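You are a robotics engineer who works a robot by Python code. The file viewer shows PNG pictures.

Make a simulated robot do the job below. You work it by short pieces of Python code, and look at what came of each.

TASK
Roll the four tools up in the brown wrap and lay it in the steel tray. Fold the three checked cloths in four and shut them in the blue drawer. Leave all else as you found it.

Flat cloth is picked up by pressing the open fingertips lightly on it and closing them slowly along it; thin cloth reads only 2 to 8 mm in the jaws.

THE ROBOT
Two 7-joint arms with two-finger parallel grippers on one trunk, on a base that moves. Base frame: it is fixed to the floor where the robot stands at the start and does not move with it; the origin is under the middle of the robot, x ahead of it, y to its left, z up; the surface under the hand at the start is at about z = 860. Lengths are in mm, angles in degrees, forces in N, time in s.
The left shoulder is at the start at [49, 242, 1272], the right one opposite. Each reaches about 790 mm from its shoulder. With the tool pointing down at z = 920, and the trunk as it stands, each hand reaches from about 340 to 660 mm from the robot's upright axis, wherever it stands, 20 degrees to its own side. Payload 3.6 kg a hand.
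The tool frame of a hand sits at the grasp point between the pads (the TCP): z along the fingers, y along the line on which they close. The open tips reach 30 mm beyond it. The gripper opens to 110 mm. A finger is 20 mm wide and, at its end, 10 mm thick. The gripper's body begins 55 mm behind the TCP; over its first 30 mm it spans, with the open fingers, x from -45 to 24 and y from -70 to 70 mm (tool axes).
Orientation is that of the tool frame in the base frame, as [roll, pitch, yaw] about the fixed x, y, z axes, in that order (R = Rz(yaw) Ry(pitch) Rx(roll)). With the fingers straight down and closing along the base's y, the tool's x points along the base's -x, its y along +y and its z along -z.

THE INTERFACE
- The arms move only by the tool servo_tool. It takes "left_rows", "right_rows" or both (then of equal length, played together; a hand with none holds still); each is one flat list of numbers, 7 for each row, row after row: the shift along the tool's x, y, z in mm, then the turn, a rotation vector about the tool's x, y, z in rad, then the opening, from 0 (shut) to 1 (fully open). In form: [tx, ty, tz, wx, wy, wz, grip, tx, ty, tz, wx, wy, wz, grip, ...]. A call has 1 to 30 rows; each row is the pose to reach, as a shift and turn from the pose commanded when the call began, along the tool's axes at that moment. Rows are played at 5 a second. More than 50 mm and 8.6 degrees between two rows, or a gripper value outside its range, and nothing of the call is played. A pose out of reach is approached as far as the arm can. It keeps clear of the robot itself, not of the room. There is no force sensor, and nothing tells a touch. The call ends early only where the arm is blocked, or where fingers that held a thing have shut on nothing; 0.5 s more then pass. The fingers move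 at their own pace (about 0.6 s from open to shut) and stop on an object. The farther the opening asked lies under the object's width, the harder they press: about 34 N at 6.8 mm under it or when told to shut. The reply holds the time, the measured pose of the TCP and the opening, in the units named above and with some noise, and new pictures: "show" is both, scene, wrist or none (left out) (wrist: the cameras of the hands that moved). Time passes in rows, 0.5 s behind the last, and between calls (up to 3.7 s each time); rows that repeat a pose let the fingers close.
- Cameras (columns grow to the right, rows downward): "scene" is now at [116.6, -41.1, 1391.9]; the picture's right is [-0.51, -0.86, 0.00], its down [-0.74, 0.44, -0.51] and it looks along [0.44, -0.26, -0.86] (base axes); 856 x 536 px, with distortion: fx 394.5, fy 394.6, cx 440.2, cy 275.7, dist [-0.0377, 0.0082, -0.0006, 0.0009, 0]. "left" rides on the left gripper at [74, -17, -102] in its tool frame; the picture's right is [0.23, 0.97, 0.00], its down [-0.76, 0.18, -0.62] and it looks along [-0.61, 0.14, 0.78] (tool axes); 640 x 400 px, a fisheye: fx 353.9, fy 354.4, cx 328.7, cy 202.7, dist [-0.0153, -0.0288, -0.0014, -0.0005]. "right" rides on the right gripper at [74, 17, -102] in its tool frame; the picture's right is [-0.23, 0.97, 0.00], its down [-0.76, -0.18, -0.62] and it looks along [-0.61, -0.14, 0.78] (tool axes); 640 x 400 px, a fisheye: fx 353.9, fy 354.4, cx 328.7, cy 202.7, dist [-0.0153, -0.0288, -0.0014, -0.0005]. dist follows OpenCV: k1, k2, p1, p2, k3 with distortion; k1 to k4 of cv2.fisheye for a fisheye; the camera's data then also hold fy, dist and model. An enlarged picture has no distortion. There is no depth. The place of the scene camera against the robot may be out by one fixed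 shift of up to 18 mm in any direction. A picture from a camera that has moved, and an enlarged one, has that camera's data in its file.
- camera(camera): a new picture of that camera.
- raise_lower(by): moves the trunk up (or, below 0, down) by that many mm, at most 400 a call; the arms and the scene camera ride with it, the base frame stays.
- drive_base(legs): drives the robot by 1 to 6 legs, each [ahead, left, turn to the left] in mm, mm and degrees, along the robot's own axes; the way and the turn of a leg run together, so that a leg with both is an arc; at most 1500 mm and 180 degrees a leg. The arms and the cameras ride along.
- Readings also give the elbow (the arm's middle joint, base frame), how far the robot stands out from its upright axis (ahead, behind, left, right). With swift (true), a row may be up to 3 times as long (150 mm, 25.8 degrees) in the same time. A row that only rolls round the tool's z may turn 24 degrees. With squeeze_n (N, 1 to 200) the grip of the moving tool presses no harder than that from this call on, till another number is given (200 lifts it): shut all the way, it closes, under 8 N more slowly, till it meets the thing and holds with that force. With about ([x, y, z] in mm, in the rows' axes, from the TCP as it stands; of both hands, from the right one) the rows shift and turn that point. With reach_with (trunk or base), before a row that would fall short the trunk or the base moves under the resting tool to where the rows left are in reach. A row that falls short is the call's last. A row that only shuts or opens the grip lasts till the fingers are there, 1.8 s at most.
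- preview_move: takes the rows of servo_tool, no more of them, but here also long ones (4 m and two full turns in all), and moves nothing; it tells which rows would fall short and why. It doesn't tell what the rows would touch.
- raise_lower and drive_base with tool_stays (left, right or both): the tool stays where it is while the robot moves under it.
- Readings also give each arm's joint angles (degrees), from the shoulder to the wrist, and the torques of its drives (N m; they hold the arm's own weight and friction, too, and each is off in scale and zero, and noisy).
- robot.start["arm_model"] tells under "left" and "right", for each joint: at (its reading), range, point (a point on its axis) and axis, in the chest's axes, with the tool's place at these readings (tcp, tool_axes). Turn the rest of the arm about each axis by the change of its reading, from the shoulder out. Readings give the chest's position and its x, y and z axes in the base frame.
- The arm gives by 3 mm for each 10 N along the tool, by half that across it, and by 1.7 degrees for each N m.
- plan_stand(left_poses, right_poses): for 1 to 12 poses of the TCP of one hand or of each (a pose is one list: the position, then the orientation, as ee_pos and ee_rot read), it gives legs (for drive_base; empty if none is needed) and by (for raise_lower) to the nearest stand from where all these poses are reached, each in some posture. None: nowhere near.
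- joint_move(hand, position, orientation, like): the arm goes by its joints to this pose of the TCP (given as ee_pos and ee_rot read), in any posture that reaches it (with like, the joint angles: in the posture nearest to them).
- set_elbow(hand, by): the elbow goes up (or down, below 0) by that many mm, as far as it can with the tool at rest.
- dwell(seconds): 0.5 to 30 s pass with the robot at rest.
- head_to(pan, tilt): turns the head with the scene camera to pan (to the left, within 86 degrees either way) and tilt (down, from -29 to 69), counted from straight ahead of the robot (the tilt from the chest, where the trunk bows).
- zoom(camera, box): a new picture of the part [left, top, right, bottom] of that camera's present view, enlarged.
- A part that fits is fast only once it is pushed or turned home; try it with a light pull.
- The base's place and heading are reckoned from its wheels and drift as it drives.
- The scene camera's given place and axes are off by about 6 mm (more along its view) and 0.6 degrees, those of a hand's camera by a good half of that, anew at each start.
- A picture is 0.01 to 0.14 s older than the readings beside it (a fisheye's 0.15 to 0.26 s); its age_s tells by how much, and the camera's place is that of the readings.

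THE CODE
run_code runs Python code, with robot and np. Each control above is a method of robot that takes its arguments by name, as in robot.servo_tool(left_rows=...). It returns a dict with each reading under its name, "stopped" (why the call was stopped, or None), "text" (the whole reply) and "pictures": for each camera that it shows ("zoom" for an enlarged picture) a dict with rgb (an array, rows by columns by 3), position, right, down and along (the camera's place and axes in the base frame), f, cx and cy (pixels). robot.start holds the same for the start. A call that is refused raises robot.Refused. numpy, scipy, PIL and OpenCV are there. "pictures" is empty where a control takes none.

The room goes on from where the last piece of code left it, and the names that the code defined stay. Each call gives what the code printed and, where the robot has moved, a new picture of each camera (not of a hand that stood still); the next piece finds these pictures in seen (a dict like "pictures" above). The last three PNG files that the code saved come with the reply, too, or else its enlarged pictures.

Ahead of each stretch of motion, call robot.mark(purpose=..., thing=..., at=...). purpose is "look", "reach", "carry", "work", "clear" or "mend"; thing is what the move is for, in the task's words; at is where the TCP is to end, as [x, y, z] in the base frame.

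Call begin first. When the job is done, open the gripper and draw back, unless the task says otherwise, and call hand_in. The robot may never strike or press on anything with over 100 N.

Request:
begin()

```text
The code runs in /workdir/runs/start0.
clock: 0.0
left_ee_pos: [288.2, -8.7, 998.9]
left_ee_rot: [-180.0, 0.1, -179.8]
left_grip_width: 110.0
left_joint angles: [72.3, 11.4, -87.2, 119.1, 112.2, -122.6, 148.2]
left_joint torques: [10.06, -0.41, 5.92, 2.28, -0.29, -0.07, 0.21]
left_elbow: [337.9, 275.2, 1154.9]
right_ee_pos: [282.2, -377.7, 976.2]
right_ee_rot: [179.7, -0.4, 179.9]
right_grip_width: 110.0
right_joint angles: [8.3, 91.1, -28.3, 133.6, 98.3, -85.1, 70.6]
right_joint torques: [5.34, 11.57, 5.73, 0.29, 0.1, -0.03, 0.03]
right_elbow: [74.8, -554.1, 1265.0]
trunk travel left (down, up): [-387.0, 376.0]
robot x, y, heading: [-0.2, 0.8, 0.1]
stands out: [410.0, 270.0, 330.0, 620.0]
chest position: [29.8, -0.2, 1273.0]
chest axes: [[0.9967, 0.0, -0.0814], [0.0, 1.0, 0.0002], [0.0814, -0.0002, 0.9967]]
head pan, tilt: [-30.8, 59.2]
at 0 s; pictures: scene, right, left
```

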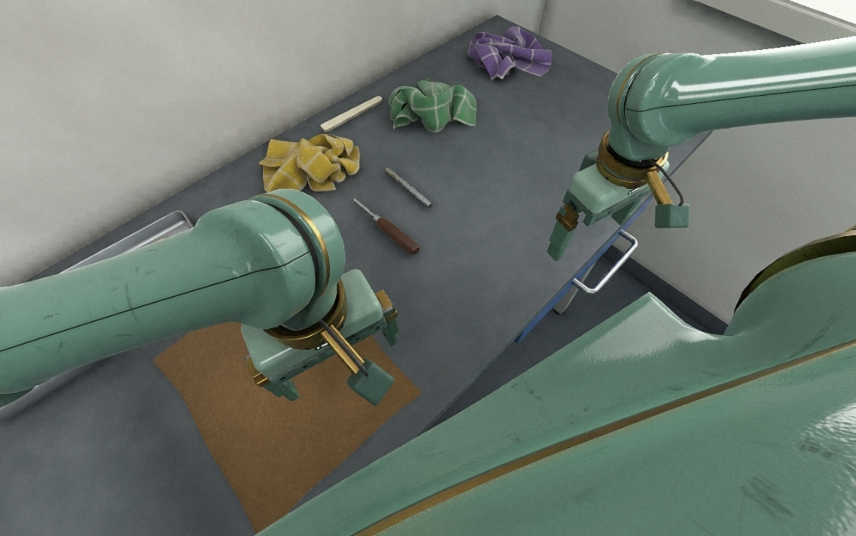

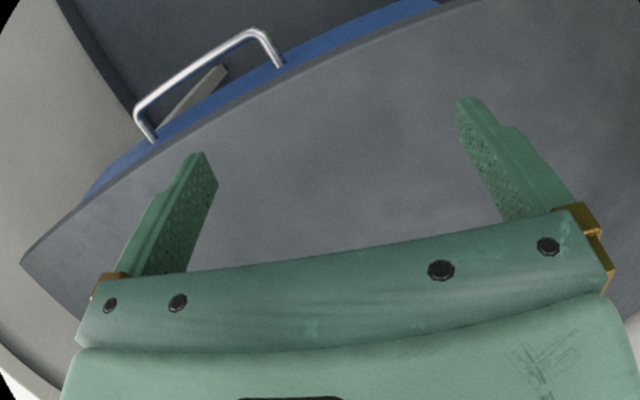

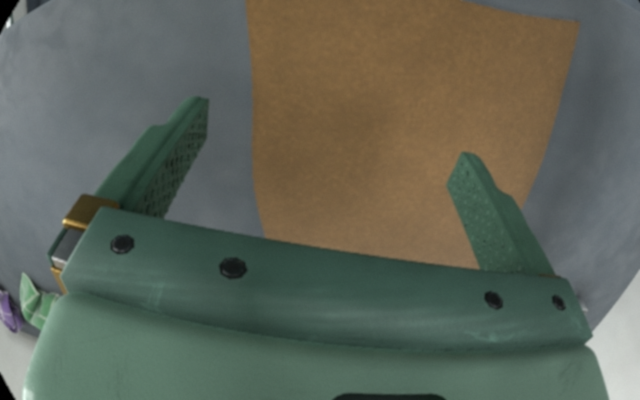

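```python
import json
s=robot.start
for k,v in s.items():
    if k=='pictures':
        for c,p in v.items():
            print(c,{a:(b if a!='rgb' else b.shape) for a,b in p.items()})
    else: print(k, v)
print([m for m in dir(robot) if not m.startswith('_')])
r=robot.zoom(camera='scene',box=[240,0,580,270])
print({a:(b if a!='rgb' else b.shape) for a,b in r['pictures']['zoom'].items()})
r=robot.zoom(camera='scene',box=[0,180,440,536])
```

```text
stopped None
text clock: 0.0
left_ee_pos: [288.2, -8.7, 998.9]
left_ee_rot: [-180.0, 0.1, -179.8]
left_grip_width: 110.0
left_joint angles: [72.3, 11.4, -87.2, 119.1, 112.2, -122.6, 148.2]
left_joint torques: [10.06, -0.41, 5.92, 2.28, -0.29, -0.07, 0.21]
left_elbow: [337.9, 275.2, 1154.9]
right_ee_pos: [282.2, -377.7, 976.2]
right_ee_rot: [179.7, -0.4, 179.9]
right_grip_width: 110.0
right_joint angles: [8.3, 91.1, -28.3, 133.6, 98.3, -85.1, 70.6]
right_joint torques: [5.34, 11.57, 5.73, 0.29, 0.1, -0.03, 0.03]
right_elbow: [74.8, -554.1, 1265.0]
trunk travel left (down, up): [-387.0, 376.0]
robot x, y, heading: [-0.2, 0.8, 0.1]
stands out: [410.0, 270.0, 330.0, 620.0]
chest position: [29.8, -0.2, 1273.0]
chest axes: [[0.9967, 0.0, -0.0814], [0.0, 1.0, 0.0002], [0.0814, -0.0002, 0.9967]]
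head pan, tilt: [-30.8, 59.2]
clock 0.0
left_ee_pos [288.2, -8.7, 998.9]
left_ee_rot [-180.0, 0.1, -179.8]
left_grip_width 110.0
left_joint angles [72.3, 11.4, -87.2, 119.1, 112.2, -122.6, 148.2]
left_joint torques [10.06, -0.41, 5.92, 2.28, -0.29, -0.07, 0.21]
left_elbow [337.9, 275.2, 1154.9]
right_ee_pos [282.2, -377.7, 976.2]
right_ee_rot [179.7, -0.4, 179.9]
right_grip_width 110.0
right_joint angles [8.3, 91.1, -28.3, 133.6, 98.3, -85.1, 70.6]
right_joint torques [5.34, 11.57, 5.73, 0.29, 0.1, -0.03, 0.03]
right_elbow [74.8, -554.1, 1265.0]
trunk travel left (down, up) [-387.0, 376.0]
robot x, y, heading [-0.2, 0.8, 0.1]
stands out [410.0, 270.0, 330.0, 620.0]
chest position [29.8, -0.2, 1273.0]
chest axes [[0.9967, 0.0, -0.0814], [0.0, 1.0, 0.0002], [0.0814, -0.0002, 0.9967]]
head pan, tilt [-30.8, 59.2]
scene {'position': array([ 116.6,  -41.1, 1391.9]), 'right': array([-0.5115, -0.8593,  0.    ]), 'down': array([-0.7386,  0.4397, -0.511 ]), 'along': array([ 0.4391, -0.2614, -0.8596]), 'f': 394.5, 'cx': 440.2, 'cy': 275.7, 'fy': 394.6, 'dist': array([-0.0377,  0.0082, -0.0006,  0.0009,  0.    ]), 'model': 'radial', 'age_s': 0.107, 'rgb': (536, 856, 3)}
right {'position': array([ 209. , -360.9, 1078.3]), 'right': array([0.2285, 0.9735, 0.0023]), 'down': array([ 0.7658, -0.1812,  0.617 ]), 'along': array([ 0.6011, -0.1393, -0.787 ]), 'f': 353.9, 'cx': 328.7, 'cy': 202.7, 'fy': 354.4, 'dist': array([-0.0153, -0.0288, -0.0014, -0.0005]), 'model': 'fisheye', 'age_s': 0.238, 'rgb': (400, 640, 3)}
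left {'position': array([ 214. ,  -24.8, 1100.7]), 'right': array([-0.2306,  0.9731, -0.002 ]), 'down': array([0.76  , 0.1814, 0.624 ]), 'along': array([ 0.6076,  0.1424, -0.7814]), 'f': 353.9, 'cx': 328.7, 'cy': 202.7, 'fy': 354.4, 'dist': array([-0.0153, -0.0288, -0.0014, -0.0005]), 'model': 'fisheye', 'age_s': 0.24, 'rgb': (400, 640, 3)}
arm_model {'left': {'at': [72.34, 11.38, -87.24, 119.07, 112.2, -122.61, 148.17], 'range': [[-66.0, 170.0], [-23.0, 147.0], [-147.0, 147.0], [2.0, 144.0], [-164.0, 164.0], [-164.0, 164.0], [-172.0, 172.0]], 'point': [[19.5, 173.9, 0.2], [19.5, 242.0, 0.2], [107.0, 260.4, -27.6], [316.9, 274.9, -92.9], [318.1, 178.4, -88.5], [263.8, -8.0, -62.5], [268.4, -8.1, -117.3]], 'axis': [[0.0, -1.0, 0.0002], [0.303, 0.0002, 0.953], [-0.9343, -0.1972, 0.2971], [-0.2936, -0.0474, -0.9548], [0.277, 0.9517, -0.1324], [-0.499, 0.7347, 0.4596], [-0.0829, 0.0011, 0.9966]], 'slides': [False, False, False, False, False, False, False], 'tcp': [279.6, -8.2, -251.9], 'tool_axes': [[-0.9966, -0.0034, -0.0829], [-0.0033, 1.0, -0.0014], [0.0829, -0.0011, -0.9966]]}, 'right': {'at': [8.27, 91.07, -28.34, 133.61, 98.33, -85.11, 70.65], 'range': [[-66.0, 170.0], [-23.0, 147.0], [-147.0, 147.0], [2.0, 144.0], [-164.0, 164.0], [-164.0, 164.0], [-172.0, 172.0]], 'point': [[19.5, -173.4, 0.3], [19.5, -241.5, 0.3], [19.3, -335.0, 2.0], [46.1, -553.7, -3.9], [127.8, -512.0, -34.5], [261.3, -378.2, -85.6], [265.4, -378.0, -140.4]], 'axis': [[0.0, -1.0, 0.0002], [-0.9895, 0.0, -0.1442], [-0.0027, -0.9998, 0.0186], [0.3429, 0.0166, 0.9392], [0.682, 0.6831, -0.261], [0.8516, -0.2859, -0.4394], [0.0744, 0.0045, -0.9972]], 'slides': [False, False, False, False, False, False, False], 'tcp': [275.5, -377.4, -275.1], 'tool_axes': [[-0.9972, 0.0015, -0.0743], [0.0012, 1.0, 0.0046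], [0.0744, 0.0045, -0.9972]]}}
['Refused', 'start']
{'position': array([ 116.6,  -41.1, 1391.9]), 'right': array([-0.5115, -0.8593,  0.    ]), 'down': array([-0.7386,  0.4397, -0.511 ]), 'along': array([ 0.4391, -0.2614, -0.8596]), 'f': 765.1, 'cx': 489.3, 'cy': 547.6, 'age_s': 0.107, 'rgb': (537, 856, 3)}
at 0 s; pictures: 002_zoom.png, 003_zoom.png
```

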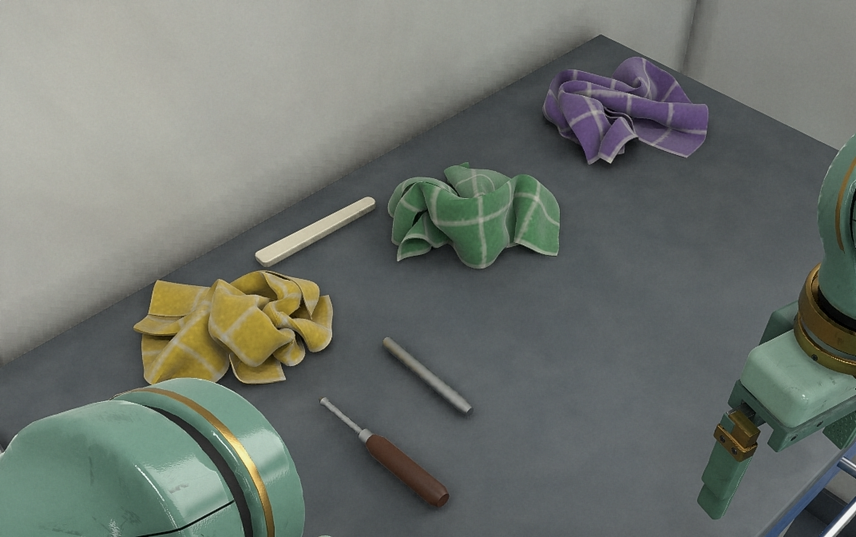

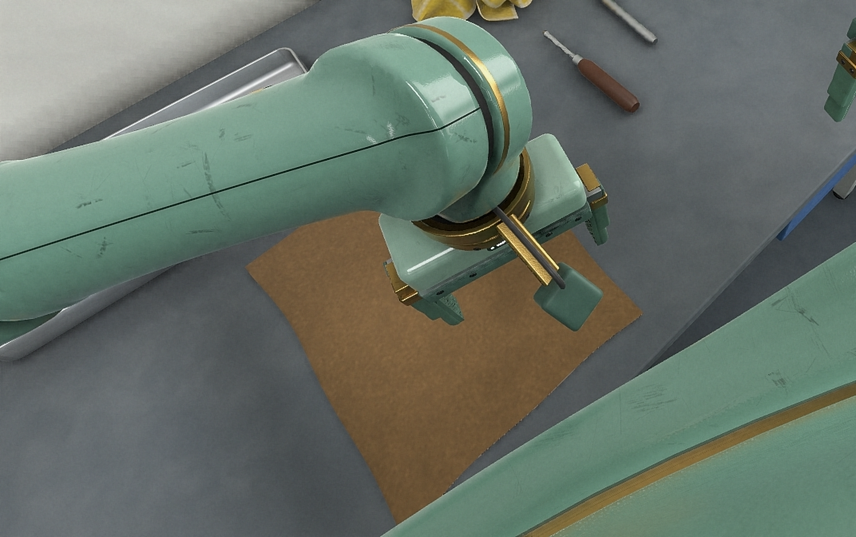

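```python
import cv2, numpy as np
from PIL import Image, ImageDraw
from scipy.spatial.transform import Rotation as Rot, Slerp
np.set_printoptions(precision=1,suppress=True)
ZT=860.
def camR(p): 
    M=np.array([p['right'],p['down'],p['along']],float)
    U,_,V=np.linalg.svd(M); return U@V
def proj(p,P):
    P=np.atleast_2d(np.array(P,float))
    c=(P-np.array(p['position']))@camR(p).T
    fx=p['f'];fy=p.get('fy',fx)
    m=p.get('model')
    if m=='fisheye':
        r=np.hypot(c[:,0],c[:,1])+1e-9; th=np.arctan2(r,c[:,2]);k=p['dist']
        td=th*(1+k[0]*th**2+k[1]*th**4+k[2]*th**6+k[3]*th**8)
        x=c[:,0]/r*td;y=c[:,1]/r*td
        bad=th>1.4
    else:
        x=c[:,0]/c[:,2];y=c[:,1]/c[:,2]; bad=c[:,2]<=1
        if m=='radial':
            k1,k2,p1,p2,k3=p['dist'];r2=x*x+y*y;g=1+k1*r2+k2*r2**2+k3*r2**3
            x,y=x*g+2*p1*x*y+p2*(r2+2*x*x),y*g+p1*(r2+2*y*y)+2*p2*x*y
    o=np.stack([fx*x+p['cx'],fy*y+p['cy']],1); o[bad]=-1e4
    return o
def ray(p,uv):
    uv=np.atleast_2d(np.array(uv,float))
    fx=p['f'];fy=p.get('fy',fx);K=np.array([[fx,0,p['cx']],[0,fy,p['cy']],[0,0,1]])
    m=p.get('model')
    if m=='fisheye':
        x=(uv[:,0]-p['cx'])/fx;y=(uv[:,1]-p['cy'])/fy;td=np.hypot(x,y)+1e-9;th=td.copy();k=p['dist']
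        for i in range(30): th=td/(1+k[0]*th**2+k[1]*th**4+k[2]*th**6+k[3]*th**8)
        d=np.stack([x/td*np.sin(th),y/td*np.sin(th),np.cos(th)],1)
    else:
        if m=='radial': n=cv2.undistortPoints(uv.reshape(-1,1,2),K,np.array(p['dist'])).reshape(-1,2)
        else: n=np.stack([(uv[:,0]-p['cx'])/fx,(uv[:,1]-p['cy'])/fy],1)
        d=np.c_[n,np.ones(len(n))]
    d=d@camR(p); return d/np.linalg.norm(d,axis=1)[:,None]
def bp(p,uv,z=None):
    z=ZT if z is None else z
    d=ray(p,uv);o=np.array(p['position']);t=(z-o[2])/d[:,2]
    return np.squeeze(o+d*t[:,None])
def tri(obs):
    A=np.zeros((3,3));b=np.zeros(3)
    for p,uv in obs:
        d=ray(p,uv)[0];M=np.eye(3)-np.outer(d,d);A+=M;b+=M@np.array(p['position'])
    X=np.linalg.solve(A,b)
    return X,[float(np.linalg.norm(np.cross(X-p['position'],ray(p,uv)[0]))) for p,uv in obs]
def ortho(p,xr,yr,z=None,s=1.0,name=None,grid=50):
    # picture: up = +x, left = +y
    z=ZT if z is None else z
    H=int((xr[1]-xr[0])*s);W=int((yr[1]-yr[0])*s)
    X=xr[1]-np.arange(H)/s;Y=yr[1]-np.arange(W)/s
    XX,YY=np.meshgrid(X,Y,indexing='ij')
    uv=proj(p,np.stack([XX.ravel(),YY.ravel(),np.full(XX.size,z)],1)).astype(np.float32).reshape(H,W,2)
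    im=cv2.remap(p['rgb'],uv[...,0],uv[...,1],cv2.INTER_CUBIC)
    raw=im.copy()
    if grid:
        ov=im.copy()
        for x in range(int(np.ceil(xr[0]/grid))*grid,int(xr[1])+1,grid):
            v=int((xr[1]-x)*s);cv2.line(ov,(0,v),(W,v),(255,255,255),1)
        for y in range(int(np.ceil(yr[0]/grid))*grid,int(yr[1])+1,grid):
            u=int((yr[1]-y)*s);cv2.line(ov,(u,0),(u,H),(255,255,255),1)
        im=cv2.addWeighted(ov,.22,im,.78,0)
        for x in range(int(np.ceil(xr[0]/grid))*grid,int(xr[1])+1,grid):
            cv2.putText(im,str(x),(2,int((xr[1]-x)*s)+4),0,.38,(255,255,0),1)
        for y in range(int(np.ceil(yr[0]/grid))*grid,int(yr[1])+1,grid):
            cv2.putText(im,str(y),(int((yr[1]-y)*s)-14,12),0,.38,(0,255,255),1)
    if name: Image.fromarray(im).save(name)
    return raw
P0=robot.start['pictures']
robot.mark(purpose='look',thing='the table, the steel tray and the tools',at=[288,-9,999])
r=robot.head_to(pan=20,tilt=52)
print(r['text'])
P1=r['pictures']['scene']
ortho(P0['scene'],(150,850),(-900,400),s=1,name='o0.png')
ortho(P1,(150,850),(-500,800),s=1,name='o1.png')
```

```text
clock: 1.6
left_ee_pos: [288.2, -8.7, 998.9]
left_ee_rot: [-180.0, 0.1, -179.8]
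left_grip_width: 110.0
left_joint angles: [72.3, 11.4, -87.2, 119.1, 112.2, -122.6, 148.2]
left_joint torques: [10.39, -0.39, 6.13, 2.16, -0.28, -0.11, 0.13]
left_elbow: [337.9, 275.2, 1154.9]
right_ee_pos: [282.2, -377.7, 976.2]
right_ee_rot: [179.7, -0.4, 179.9]
right_grip_width: 110.0
right_joint angles: [8.3, 91.1, -28.3, 133.6, 98.3, -85.1, 70.6]
right_joint torques: [5.32, 11.29, 5.75, 0.24, 0.02, -0.02, 0.07]
right_elbow: [74.8, -554.1, 1265.0]
trunk travel left (down, up): [-387.0, 376.0]
robot x, y, heading: [-0.2, 0.8, 0.1]
stands out: [410.0, 270.0, 330.0, 620.0]
chest position: [29.8, -0.1, 1273.0]
chest axes: [[0.9967, 0.0, -0.0814], [0.0, 1.0, 0.0002], [0.0814, -0.0002, 0.9967]]
head pan, tilt: [19.9, 52.0]
at 2 s; pictures: scene, o0.png, o1.png
```

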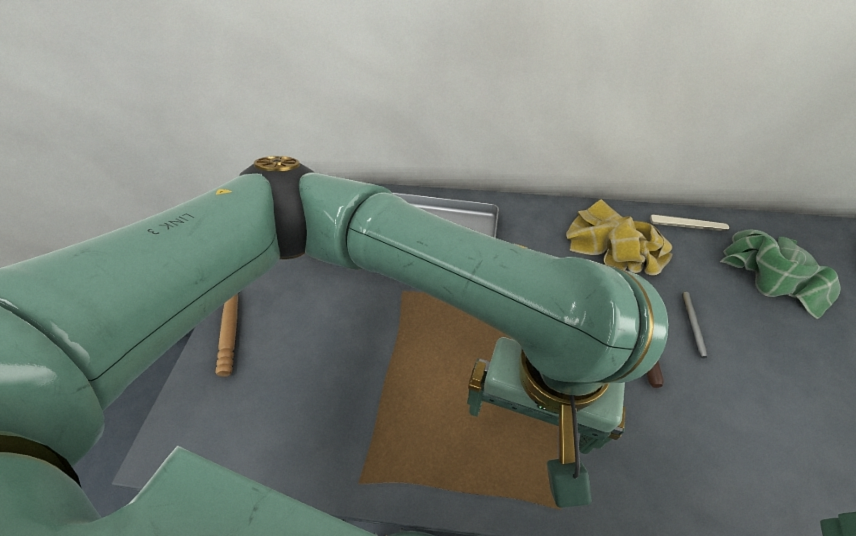

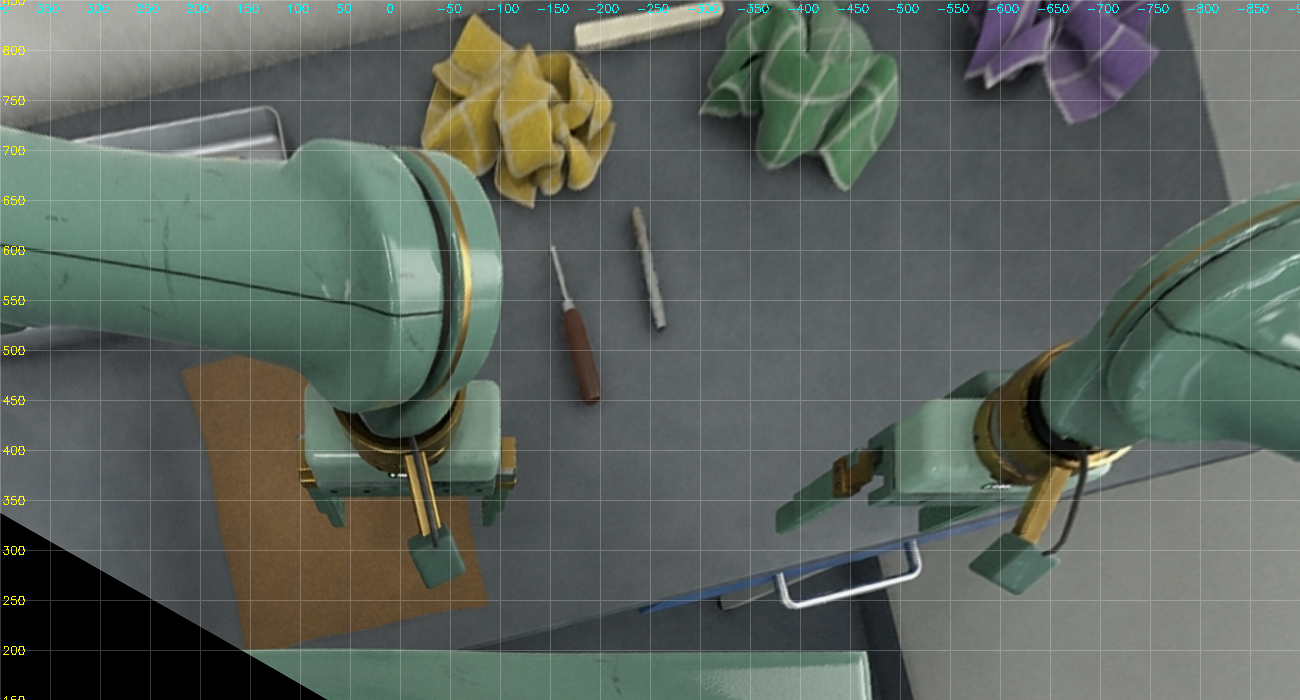

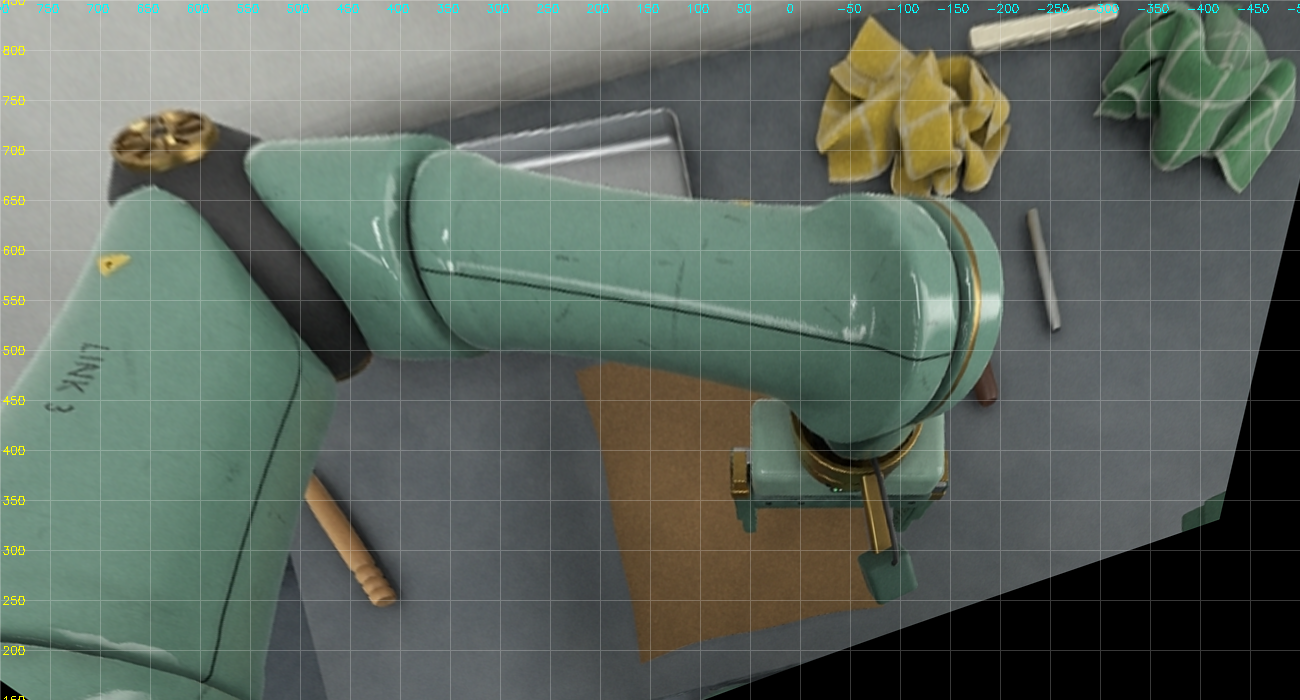

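```python
r=robot.zoom(camera='scene',box=[150,260,330,400])
r=robot.zoom(camera='scene',box=[600,180,780,380])
r=robot.zoom(camera='scene',box=[380,170,600,300])
```

```text
at 2 s; pictures: 006_zoom.png, 007_zoom.png, 008_zoom.png
```

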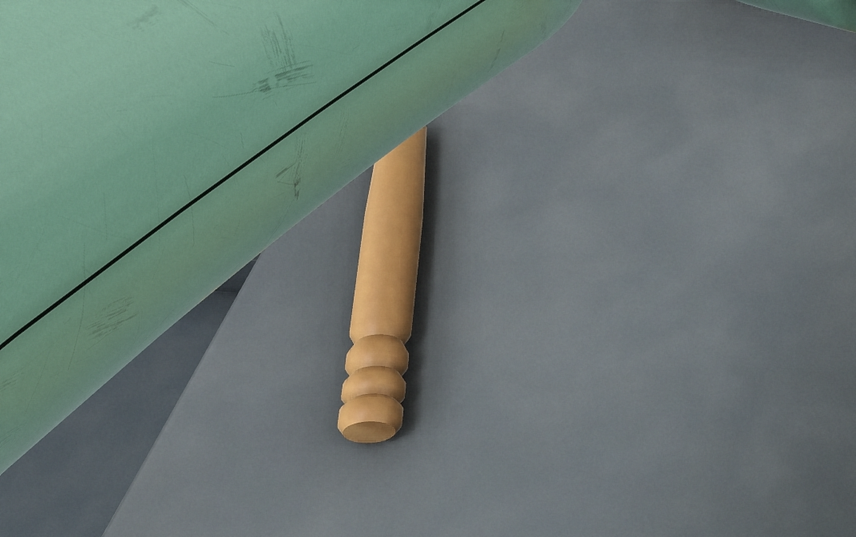

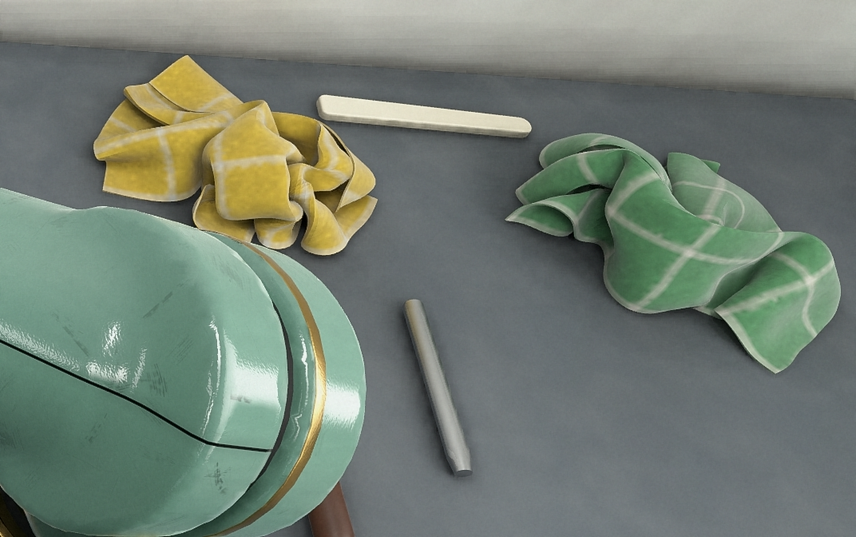

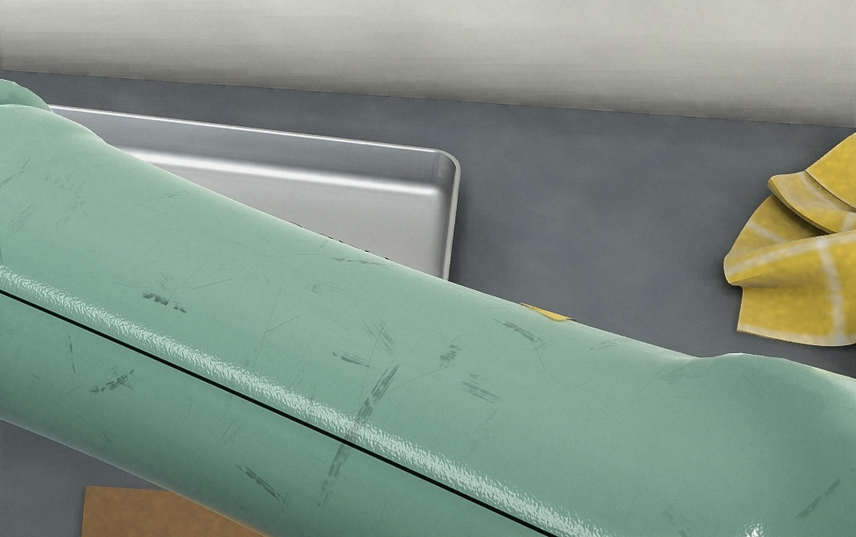

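```python
# table edges
a=bp(P0['scene'],[[430,425],[515,341],[712,131]]); print('front',a)
b=bp(P0['scene'],[[498,15],[615,72],[300,123],[100,243]]); print('back',b)
c=bp(P1,[[113,484],[190,333],[400,185],[855,217],[360,520]]); print('left',c)
print('wrap',bp(P1,[[402,292],[360,483]]),bp(P0['scene'],[[154,358],[421,393]]))
print('tools',bp(P0['scene'],[[354,200],[418,251],[387,169],[430,205],[322,128],[381,99]],865))
for pose in ([[825,-245,890,180,0,-166]],[[825,-245,890,180,0,-76]],[[800,-650,900,180,0,-166]],[[520,-175,890,180,0,-166]]):
    try: print(pose, robot.plan_stand(right_poses=pose)['text'])
    except Exception as e: print(e)
```

```text
front [[ 203.   -77.2  860. ]
 [ 240.2 -239.2  860. ]
 [ 399.7 -859.   860. ]]
back [[ 999.7 -744.3  860. ]
 [ 652.1 -829.6  860. ]
 [ 851.3 -141.4  860. ]
 [ 738.8  260.6  860. ]]
left [[  75.2  450.3  860. ]
 [ 286.3  509.8  860. ]
 [ 732.2  339.1  860. ]
 [ 961.8 -570.   860. ]
 [ 151.7  139.   860. ]]
wrap [[475.9 223.7 860. ]
 [188.  157.2 860. ]] [[479.5 216.9 860. ]
 [244.7 -87.4 860. ]]
tools [[ 596.5 -150.1  865. ]
 [ 443.9 -194.2  865. ]
 [ 634.5 -234.3  865. ]
 [ 517.9 -259.3  865. ]
 [ 806.1 -173.4  865. ]
 [ 828.5 -317.2  865. ]]
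[[825, -245, 890, 180, 0, -166]] legs: [[150.0, -225.0, 0.0], [0.0, 0.0, 60.0]]
by: 0.0
[[825, -245, 890, 180, 0, -76]] legs: [[150.0, -225.0, 0.0], [0.0, 0.0, 60.0]]
by: 0.0
[[800, -650, 900, 180, 0, -166]] legs: [[150.0, -375.0, 0.0], [0.0, 0.0, 30.0]]
by: -100.0
[[520, -175, 890, 180, 0, -166]] legs: []
by: -100.0
at 2 s; pictures: scene
```

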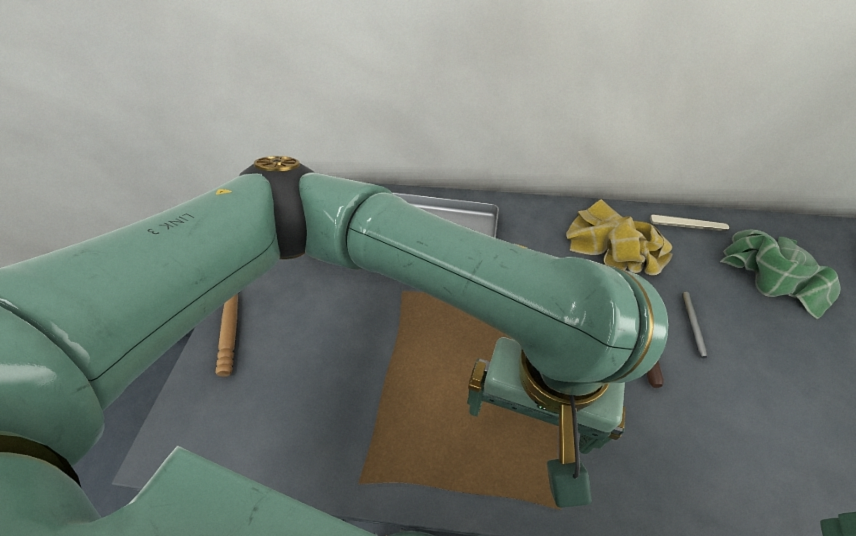

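```python
from scipy.optimize import least_squares
AM=robot.start['arm_model']
ST=dict(r) if 'left_ee_pos' in r else dict(robot.start)
ST=dict(robot.start)
def upd(r):
    for k,v in r.items():
        if k not in('pictures','text'): ST[k]=v
    return r
def RE(e): return Rot.from_euler('xyz',e,degrees=True)
def fk_chest(h,q,pts=False):
    m=AM[h];T=np.eye(4);P=[]
    for i in range(7):
        p=np.array(m['point'][i]);a=np.array(m['axis'][i]);a=a/np.linalg.norm(a)
        P.append(T[:3,:3]@p+T[:3,3])
        R=Rot.from_rotvec(a*np.radians(q[i]-m['at'][i])).as_matrix()
        S=np.eye(4);S[:3,:3]=R;S[:3,3]=p-R@p;T=T@S
    pos=T[:3,:3]@np.array(m['tcp'])+T[:3,3];R=T[:3,:3]@np.array(m['tool_axes']).T
    return (pos,R,np.array(P)) if pts else (pos,R)
def fk(h,q,st=None):
    st=st or ST
    C=np.array(st['chest axes']).T;o=np.array(st['chest position'])
    p,R,P=fk_chest(h,q,True);return o+C@p,C@R,o+P@C.T
for h in('left','right'):
    p,R,P=fk(h,ST[h+'_joint angles']);print(h,p,Rot.from_matrix(R).as_euler('xyz',degrees=True));print(P)
    print(np.linalg.norm(np.diff(P,axis=0),axis=1))
def row_for(h,pos,R,grip,base=None):
    p0,R0=base if base else (np.array(ST[h+'_ee_pos']),RE(ST[h+'_ee_rot']))
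    return list(R0.inv().apply(np.array(pos)-p0))+list((R0.inv()*R).as_rotvec())+[grip]
for pos,e in (([825,-245,890],[180,0,-166]),([780,-245,890],[180,0,-166]),([720,-245,890],[180,0,-166]),([660,-245,890],[180,0,-166]),([520,-175,890],[180,0,-166]),([825,-245,890],[180,30,-166])):
    try: print(pos,e,robot.preview_move(right_rows=[float(x) for x in row_for('right',pos,RE(e),1)])['text'])
    except Exception as ex: print(ex)
```

```text
left [287.8  -8.4 999.2] [-179.9    0.  -179.8]
[[  49.3  173.7 1271.6]
 [  49.3  241.8 1271.7]
 [ 134.2  260.2 1236.8]
 [ 338.   274.8 1154.5]
 [ 339.6  178.3 1158.8]
 [ 287.6   -8.1 1189.3]
 [ 287.7   -8.2 1134.3]]
[ 68.1  93.6 220.3  96.6 195.9  55. ]
right [ 282.5 -377.8  976.6] [179.8  -0.3 180. ]
[[  49.3 -173.6 1271.7]
 [  49.3 -241.7 1271.7]
 [  49.2 -335.2 1273.4]
 [  75.4 -553.9 1265.4]
 [ 154.4 -512.2 1228.4]
 [ 283.4 -378.5 1166.7]
 [ 283.1 -378.3 1111.7]]
[ 68.1  93.5 220.4  96.7 195.8  55. ]
[825, -245, 890] [180, 0, -166] right hand would fall short: row 1 (row 1: the arm is stretched; short by 205.0 mm and 5.0 degrees; no clear posture reaches the last pose from here; it does with the base 200.0 mm ahead and 0.0 to the left and the trunk moved by -150.0; with reach_with the robot looks for a place from which the rows are in reach)
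[780, -245, 890] [180, 0, -166] right hand would fall short: row 1 (row 1: the arm is stretched; short by 161.0 mm and 4.0 degrees; no clear posture reaches the last pose from here; it does with the base 100.0 mm ahead and 0.0 to the left and the trunk moved by -300.0; with reach_with the robot looks for a place from which the rows are in reach)
[720, -245, 890] [180, 0, -166] right hand would fall short: row 1 (row 1: the arm is stretched; short by 100.0 mm and 3.0 degrees; the last pose is in reach with the trunk moved by -200.0 mm; with reach_with the robot looks for a place from which the rows are in reach)
[660, -245, 890] [180, 0, -166] right hand would fall short: row 1 (row 1: the arm is stretched; short by 40.0 mm and 1.0 degrees; the last pose is in reach with the trunk moved by -200.0 mm; with reach_with the robot looks for a place from which the rows are in reach)
[520, -175, 890] [180, 0, -166] every row is in reach
[825, -245, 890] [180, 30, -166] right hand would fall short: row 1 (row 1: the arm is stretched; short by 139.0 mm and 9.0 degrees; the last pose is in reach with the trunk moved by -250.0 mm; with reach_with the robot looks for a place from which the rows are in reach)
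at 2 s; pictures: scene
```

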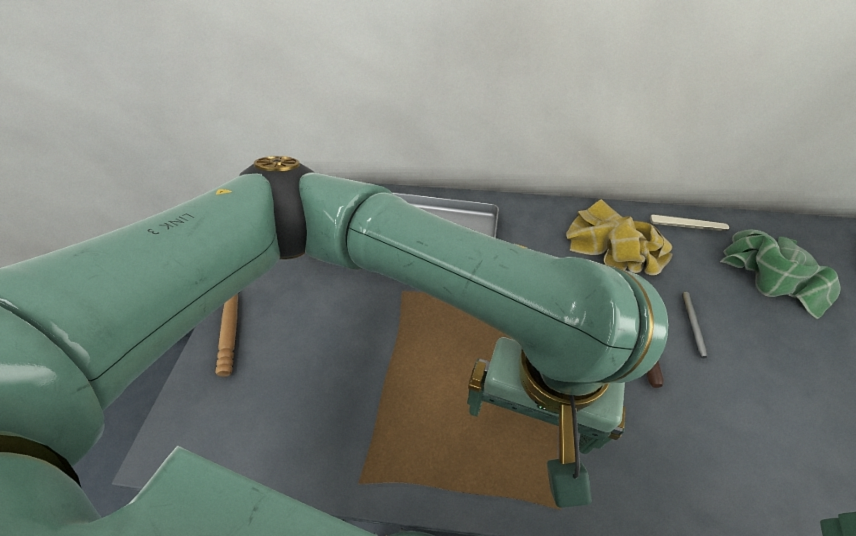

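```python
import re
def pv(h,pos,e):
    try: t=robot.preview_move(**{h+'_rows':[float(x) for x in row_for(h,pos,RE(e) if not isinstance(e,Rot) else e,1)]})['text']
    except Exception as ex: t=str(ex)
    return t.replace('; with reach_with the robot looks for a place from which the rows are in reach','')
for x in (640,680,700,720,730,740,750,760,770): print(x,pv('right',[x,-242,890],[180,0,180])[40:])
for x in (150,200,230,260,300): print(x,pv('right',[x,-120,890],[180,0,180]))
for x in (200,230,260,300): print(x,pv('right',[x,-120,890],[180,0,-90]))
```

```text
640 1: the arm is stretched; short by 19.0 mm and 0.0 degrees; the last pose is in reach with the trunk moved by -150.0 mm)
680 1: the arm is stretched; short by 60.0 mm and 0.0 degrees; the last pose is in reach with the trunk moved by -250.0 mm)
700 1: the arm is stretched; short by 80.0 mm and 0.0 degrees; the last pose is in reach with the trunk moved by -300.0 mm)
720 1: the arm is stretched; short by 101.0 mm and 0.0 degrees; the last pose is in reach with the trunk moved by -200.0 mm)
730 1: the arm is stretched; short by 112.0 mm and 0.0 degrees; the last pose is in reach with the trunk moved by -250.0 mm)
740 1: the arm is stretched; short by 120.0 mm and 0.0 degrees; the last pose is in reach with the trunk moved by -300.0 mm)
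750 1: the arm is stretched; short by 130.0 mm and 0.0 degrees; the last pose is in reach with the trunk moved by -300.0 mm)
760 1: the arm is stretched; short by 141.0 mm and 0.0 degrees; the last pose is in reach with the trunk moved by -350.0 mm)
770 1: the arm is stretched; short by 150.0 mm and 0.0 degrees; no clear posture reaches the last pose from here; it does with the base 100.0 mm ahead and 0.0 to the left and the trunk moved by -300.0)
150 right hand would fall short: row 1 (row 1: joint 4 at its end (1 is at the shoulder); short by 211.0 mm and 0.0 degrees; the last pose is in reach with the trunk moved by 100.0 mm)
200 every row is in reach
230 every row is in reach
260 every row is in reach
300 every row is in reach
200 every row is in reach
230 every row is in reach
260 every row is in reach
300 right hand would fall short: row 1 (row 1: the arm would meet the other arm; short by 3.0 mm and 1.0 degrees; the last pose is in reach with the trunk moved by -50.0 mm)
at 2 s; pictures: scene
```

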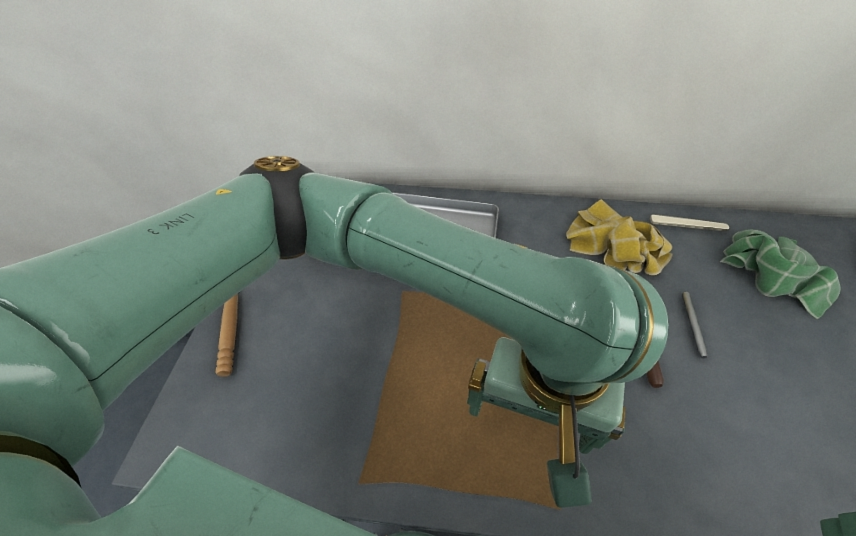

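```python
for z in (1000,900,850,800):
  for x in (140,170,190,210,230):
    print(z,x,pv('left',[x,17,z],[180,0,180])[:150])
```

```text
1000 140 left hand would fall short: row 1 (row 1: the arm would meet the robot's body; short by 150.0 mm and 0.0 degrees; no clear posture reaches the last po
1000 170 left hand would fall short: row 1 (row 1: the arm would meet the robot's body; short by 121.0 mm and 0.0 degrees; the last pose is in reach with the t
1000 190 left hand would fall short: row 1 (row 1: the arm would meet the robot's body; short by 101.0 mm and 0.0 degrees; the last pose is in reach with the t
1000 210 left hand would fall short: row 1 (row 1: the arm would meet the robot's body; short by 82.0 mm and 0.0 degrees; the last pose is in reach with the tr
1000 230 left hand would fall short: row 1 (row 1: the arm would meet the robot's body; short by 64.0 mm and 0.0 degrees; the last pose is in reach with the tr
900 140 left hand would fall short: row 1 (row 1: the arm would meet the robot's body; short by 179.0 mm and 0.0 degrees; no clear posture reaches the last po
900 170 left hand would fall short: row 1 (row 1: the arm would meet the robot's body; short by 155.0 mm and 0.0 degrees; the last pose is in reach with the t
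900 190 left hand would fall short: row 1 (row 1: the arm would meet the robot's body; short by 140.0 mm and 0.0 degrees; the last pose is in reach with the t
900 210 left hand would fall short: row 1 (row 1: the arm would meet the robot's body; short by 127.0 mm and 0.0 degrees; the last pose is in reach with the t
900 230 left hand would fall short: row 1 (row 1: the arm would meet the robot's body; short by 115.0 mm and 0.0 degrees; the last pose is in reach with the t
850 140 left hand would fall short: row 1 (row 1: the arm would meet the robot's body; short by 210.0 mm and 0.0 degrees; no clear posture reaches the last po
850 170 left hand would fall short: row 1 (row 1: the arm would meet the robot's body; short by 190.0 mm and 0.0 degrees; the last pose is in reach with the t
850 190 left hand would fall short: row 1 (row 1: the arm would meet the robot's body; short by 179.0 mm and 0.0 degrees; the last pose is in reach with the t
850 210 left hand would fall short: row 1 (row 1: the arm would meet the robot's body; short by 168.0 mm and 0.0 degrees; the last pose is in reach with the t
850 230 left hand would fall short: row 1 (row 1: the arm would meet the robot's body; short by 140.0 mm and 0.0 degrees; another posture of the arm reaches t
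800 140 left hand would fall short: row 1 (row 1: the arm would meet the robot's body; short by 248.0 mm and 0.0 degrees; no clear posture reaches the last po
800 170 left hand would fall short: row 1 (row 1: the arm would meet the robot's body; short by 231.0 mm and 0.0 degrees; the last pose is in reach with the t
800 190 left hand would fall short: row 1 (row 1: the arm would meet the robot's body; short by 221.0 mm and 0.0 degrees; another posture of the arm reaches t
800 210 left hand would fall short: row 1 (row 1: the arm would meet the robot's body; short by 192.0 mm and 0.0 degrees; another posture of the arm reaches t
800 230 every row is in reach
at 2 s; pictures: scene
```

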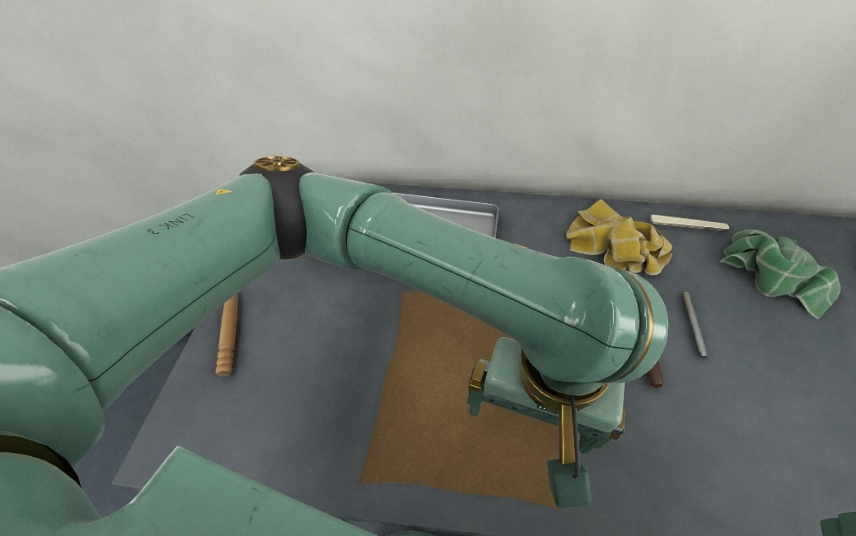

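```python
TH=14.3
RT=Rot.from_euler('z',TH,degrees=True)
def W(p): return RT.apply(np.array(p,float))      # table frame -> base frame
def Tb(p): return RT.inv().apply(np.array(p,float))
def camT(p):
    q=dict(p)
    for k in('position','right','down','along'): q[k]=Tb(p[k])
    return q
def ori(xdir,tilt=0,az=0):
    "table frame; tool x at heading xdir, fingers down, then leaned by tilt so that the tips point toward az"
    R=Rot.from_euler('xyz',[180,0,xdir],degrees=True)
    a=np.radians(az);ax=np.array([np.sin(a),-np.cos(a),0])
    return Rot.from_rotvec(ax*np.radians(tilt))*R
def meas(h): return Tb(ST[h+'_ee_pos']),RT.inv()*RE(ST[h+'_ee_rot'])
CMD={};GR={'left':1.,'right':1.}
def sync(*hs):
    for h in hs or('left','right'): CMD[h]=meas(h)
def status(r=None):
    for h in('left','right'):
        p,R=meas(h);M=R.as_matrix()
        print(h,'tcp',p,'d',p-CMD[h][0],'x',np.round(M[:,0],2).tolist(),'z',np.round(M[:,2],2).tolist(),'grip',ST[h+'_grip_width'],'\n   q',ST[h+'_joint angles'],'tq',ST[h+'_joint torques'],'elb',Tb(ST[h+'_elbow']))
    b=ST['robot x, y, heading'];print('base',Tb([b[0],b[1],0])[:2],round(b[2]-TH,1),'chest',Tb(ST['chest position']),'bow',round(np.degrees(np.arcsin(-ST['chest axes'][0][2])),1),'t',ST['clock'],'out',ST['stands out'],'stopped',ST.get('stopped'))
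def seg(a,b,n,ease=False):
    "a,b=(pos,R,grip) -> n poses"
    out=[];d=(a[1].inv()*b[1]).as_rotvec()
    for i in range(1,n+1):
        t=i/n
        if ease: t=0.5*t+0.5*(3*t*t-2*t**3)
        out.append((np.array(a[0])+(np.array(b[0],float)-a[0])*t,a[1]*Rot.from_rotvec(d*t),a[2]+(b[2]-a[2])*t))
    return out
def cur(h): return (CMD[h][0].copy(),CMD[h][1],GR[h])
def path(h,wps,start=None):
    "wps: (pos,R,opening mm or None, step mm[, step deg])"
    a=start or cur(h);out=[]
    for w in wps:
        b=(np.array(w[0],float) if w[0] is not None else a[0],w[1] if w[1] is not None else a[1],a[2] if w[2] is None else w[2]/110)
        st=w[3] if len(w)>3 else 42;sd=w[4] if len(w)>4 else 7.8
        n=max(1,int(np.ceil(max(np.linalg.norm(b[0]-a[0])/st,np.degrees((a[1].inv()*b[1]).magnitude())/sd)-1e-6))) if st>0 else -st
        out+=seg(a,b,n);a=b
    return out
def rows_of(h,P):
    o=[]
    for p,R,g in P: o+=[float(x) for x in row_for(h,p,R,min(1,max(0,g)),CMD[h])]
    return o
def prev(L=None,R=None):
    kw={}
    n=max(len(L or[]),len(R or[]))
    idx=list(range(n)) if n<=30 else sorted(set(np.linspace(0,n-1,30).round().astype(int)))
    for h,P in(('left',L),('right',R)):
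        if P: P=P+[P[-1]]*(n-len(P)); kw[h+'_rows']=rows_of(h,[P[i] for i in idx])
    t=robot.preview_move(**kw)['text'].replace('; with reach_with the robot looks for a place from which the rows are in reach','')
    print('preview(%d rows):'%n,t);return 'every row is in reach' in t and 'short' not in t
LAST={}
def play(L=None,R=None,show=None,**extra):
    n=max(len(L or[]),len(R or[]));PP={}
    for h,P in(('left',L),('right',R)):
        if P: PP[h]=P+[P[-1]]*(n-len(P))
    k=int(np.ceil(n/30));cuts=np.linspace(0,n,k+1).round().astype(int)
    for i0,i1 in zip(cuts[:-1],cuts[1:]):
        kw={h+'_rows':rows_of(h,P[i0:i1]) for h,P in PP.items()}
        if show and i1==n: kw['show']=show
        r=upd(robot.servo_tool(**kw,**extra));LAST['r']=r
        for h,P in PP.items(): CMD[h]=(P[i1-1][0].copy(),P[i1-1][1]);GR[h]=P[i1-1][2]
        extra_txt=[l for l in r['text'].split('\n') if not re.match(r'(clock|left_|right_|trunk travel|robot x|stands out|chest|head pan)',l)]
        if extra_txt: print('NOTE',extra_txt)
        if r['stopped']:
            print('STOPPED',r['stopped']);status();raise RuntimeError('stopped')
    return r
def mark(purpose,thing,at): robot.mark(purpose=purpose,thing=thing,at=[float(round(x)) for x in W(at)])
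def snap(c): return camT(robot.camera(camera=c)['pictures'][c])
def zm(box,c='scene'): return camT(robot.zoom(camera=c,box=[int(b) for b in box])['pictures']['zoom'])
mark('reach','the wooden slicker (tool)',[420,375,990])
r=upd(robot.drive_base(legs=[[0,-25,14.3]]));sync();status()
L=path('left',[([405,365,1000],ori(197),60)])
if prev(L=L): play(L=L)
r=upd(robot.head_to(pan=0,tilt=55));status()
S=camT(r['pictures']['scene']);print(S['position'])
ortho(S,(150,850),(-700,550),s=1,name='o0.png')
```

```text
left tcp [284.6 -35.1 998.7] d [0. 0. 0.] x [-1.0, -0.0, 0.0] z [0.0, -0.0, -1.0] grip 110.0 
   q [72.3, 11.4, -87.2, 119.1, 112.2, -122.6, 148.2] tq [10.78, -0.41, 6.28, 1.53, -0.25, -0.14, 0.27] elb [ 335.8  248.7 1154.9]
right tcp [ 277.1 -404.1  975.7] d [0. 0. 0.] x [-1.0, 0.01, 0.01] z [-0.01, 0.01, -1.0] grip 110.0 
   q [8.3, 91.0, -28.3, 133.6, 98.4, -85.2, 70.7] tq [5.18, 11.7, 5.82, 0.29, -0.03, 0.05, -0.01] elb [  70.1 -579.3 1265. ]
base [ -1.  -22.6] 0.1 chest [  26.3  -25.9 1273. ] bow 4.7 t 2.8 out [410.0, 290.0, 330.0, 620.0] stopped None
preview(10 rows): every row is in reach
NOTE ["left joints allow a turn about the tool's z of: [260.0, -90.0]"]
left tcp [405.8 365.9 999.4] d [ 0.8  0.9 -0.6] x [-0.96, -0.29, -0.0] z [0.0, -0.0, -1.0] grip 60.0 
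   q [57.9, 72.2, -61.6, 108.8, 110.9, -105.0, 84.5] tq [8.17, 7.45, 6.51, 0.86, -0.29, -0.11, 0.19] elb [ 152.4  505.  1212. ]
right tcp [ 276.7 -403.6  975.9] d [-0.4  0.4  0.2] x [-1.0, 0.01, 0.01] z [-0.01, 0.01, -1.0] grip 110.0 
   q [8.2, 90.8, -28.4, 133.5, 98.2, -85.2, 70.7] tq [5.41, 11.51, 5.98, 0.16, 0.06, -0.07, 0.04] elb [  69.2 -578.9 1265.1]
base [ -1.  -22.6] 0.0 chest [  26.1  -24.7 1273.9] bow 4.6 t 6.6 out [460.0, 290.0, 600.0, 620.0] stopped None
[ 130.2  -25.5 1398.7]
at 7 s; pictures: scene, right, left, o0.png
```

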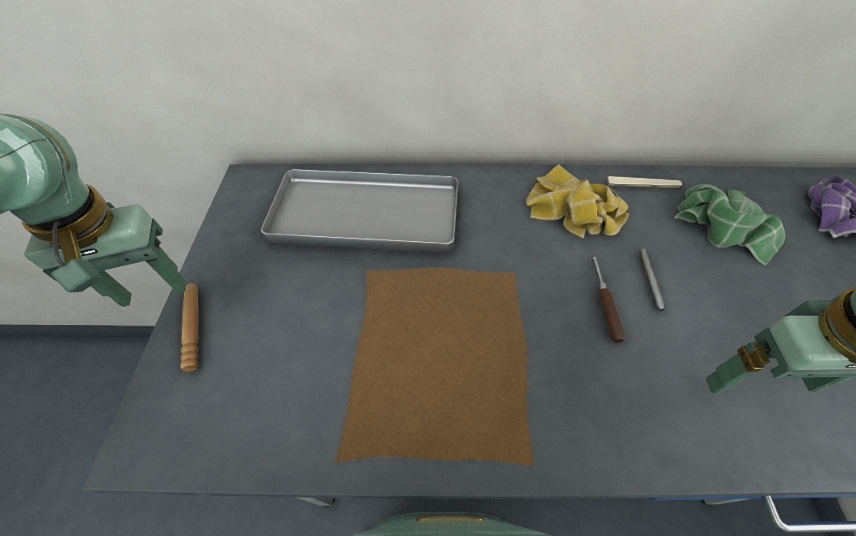

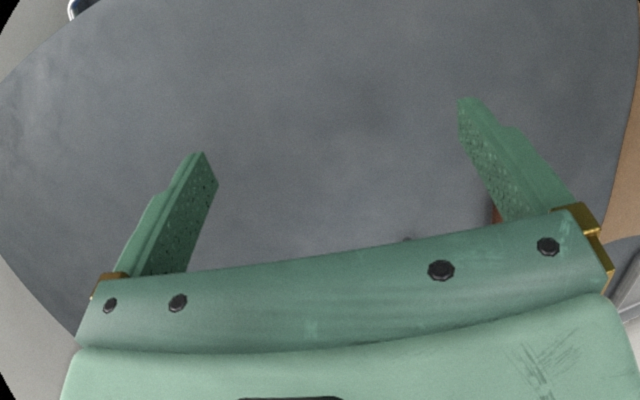

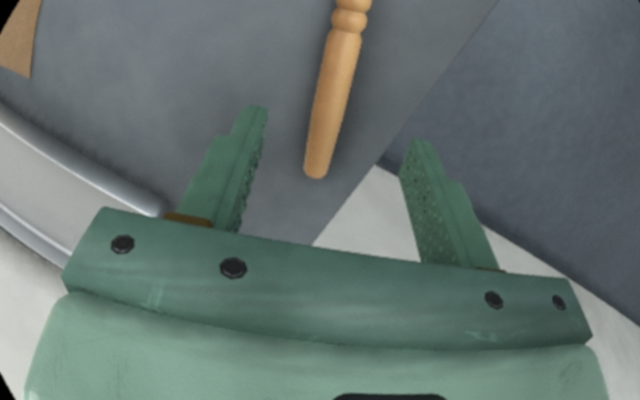

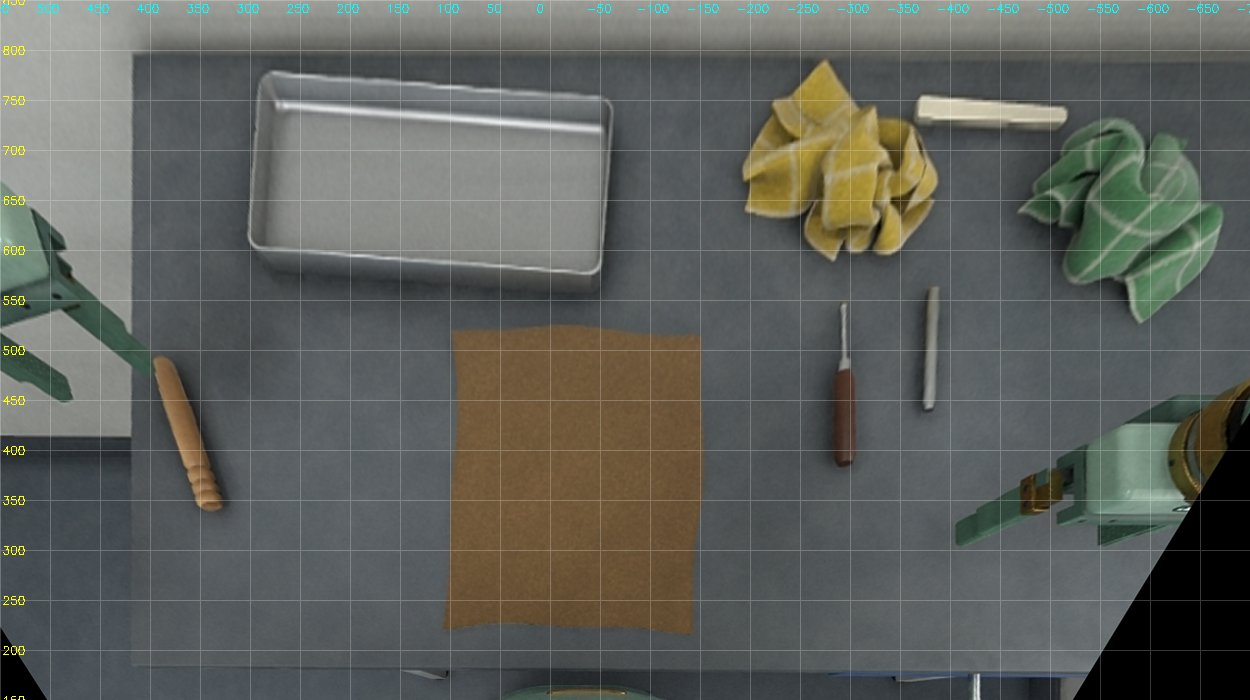

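```python
Z1=zm([140,270,240,385]);Z2=zm([570,235,690,355]);Z3=zm([590,155,700,210])
Lc=snap('left')
a=ortho(Z1,(320,520),(290,430),z=872,s=3,grid=0)
b=ortho(Lc,(320,520),(290,430),z=872,s=3,grid=0)
c=ortho(Z2,(370,570),(-410,-260),z=868,s=3,grid=0)
Image.fromarray(np.hstack([a,b,c])).save('a.png')
ortho(Z3,(690,790),(-540,-340),z=868,s=4,grid=20,name='b.png')
ortho(Lc,(200,800),(0,500),z=860,s=1.3,name='c.png')
```

```text
at 7 s; pictures: a.png, b.png, c.png
```

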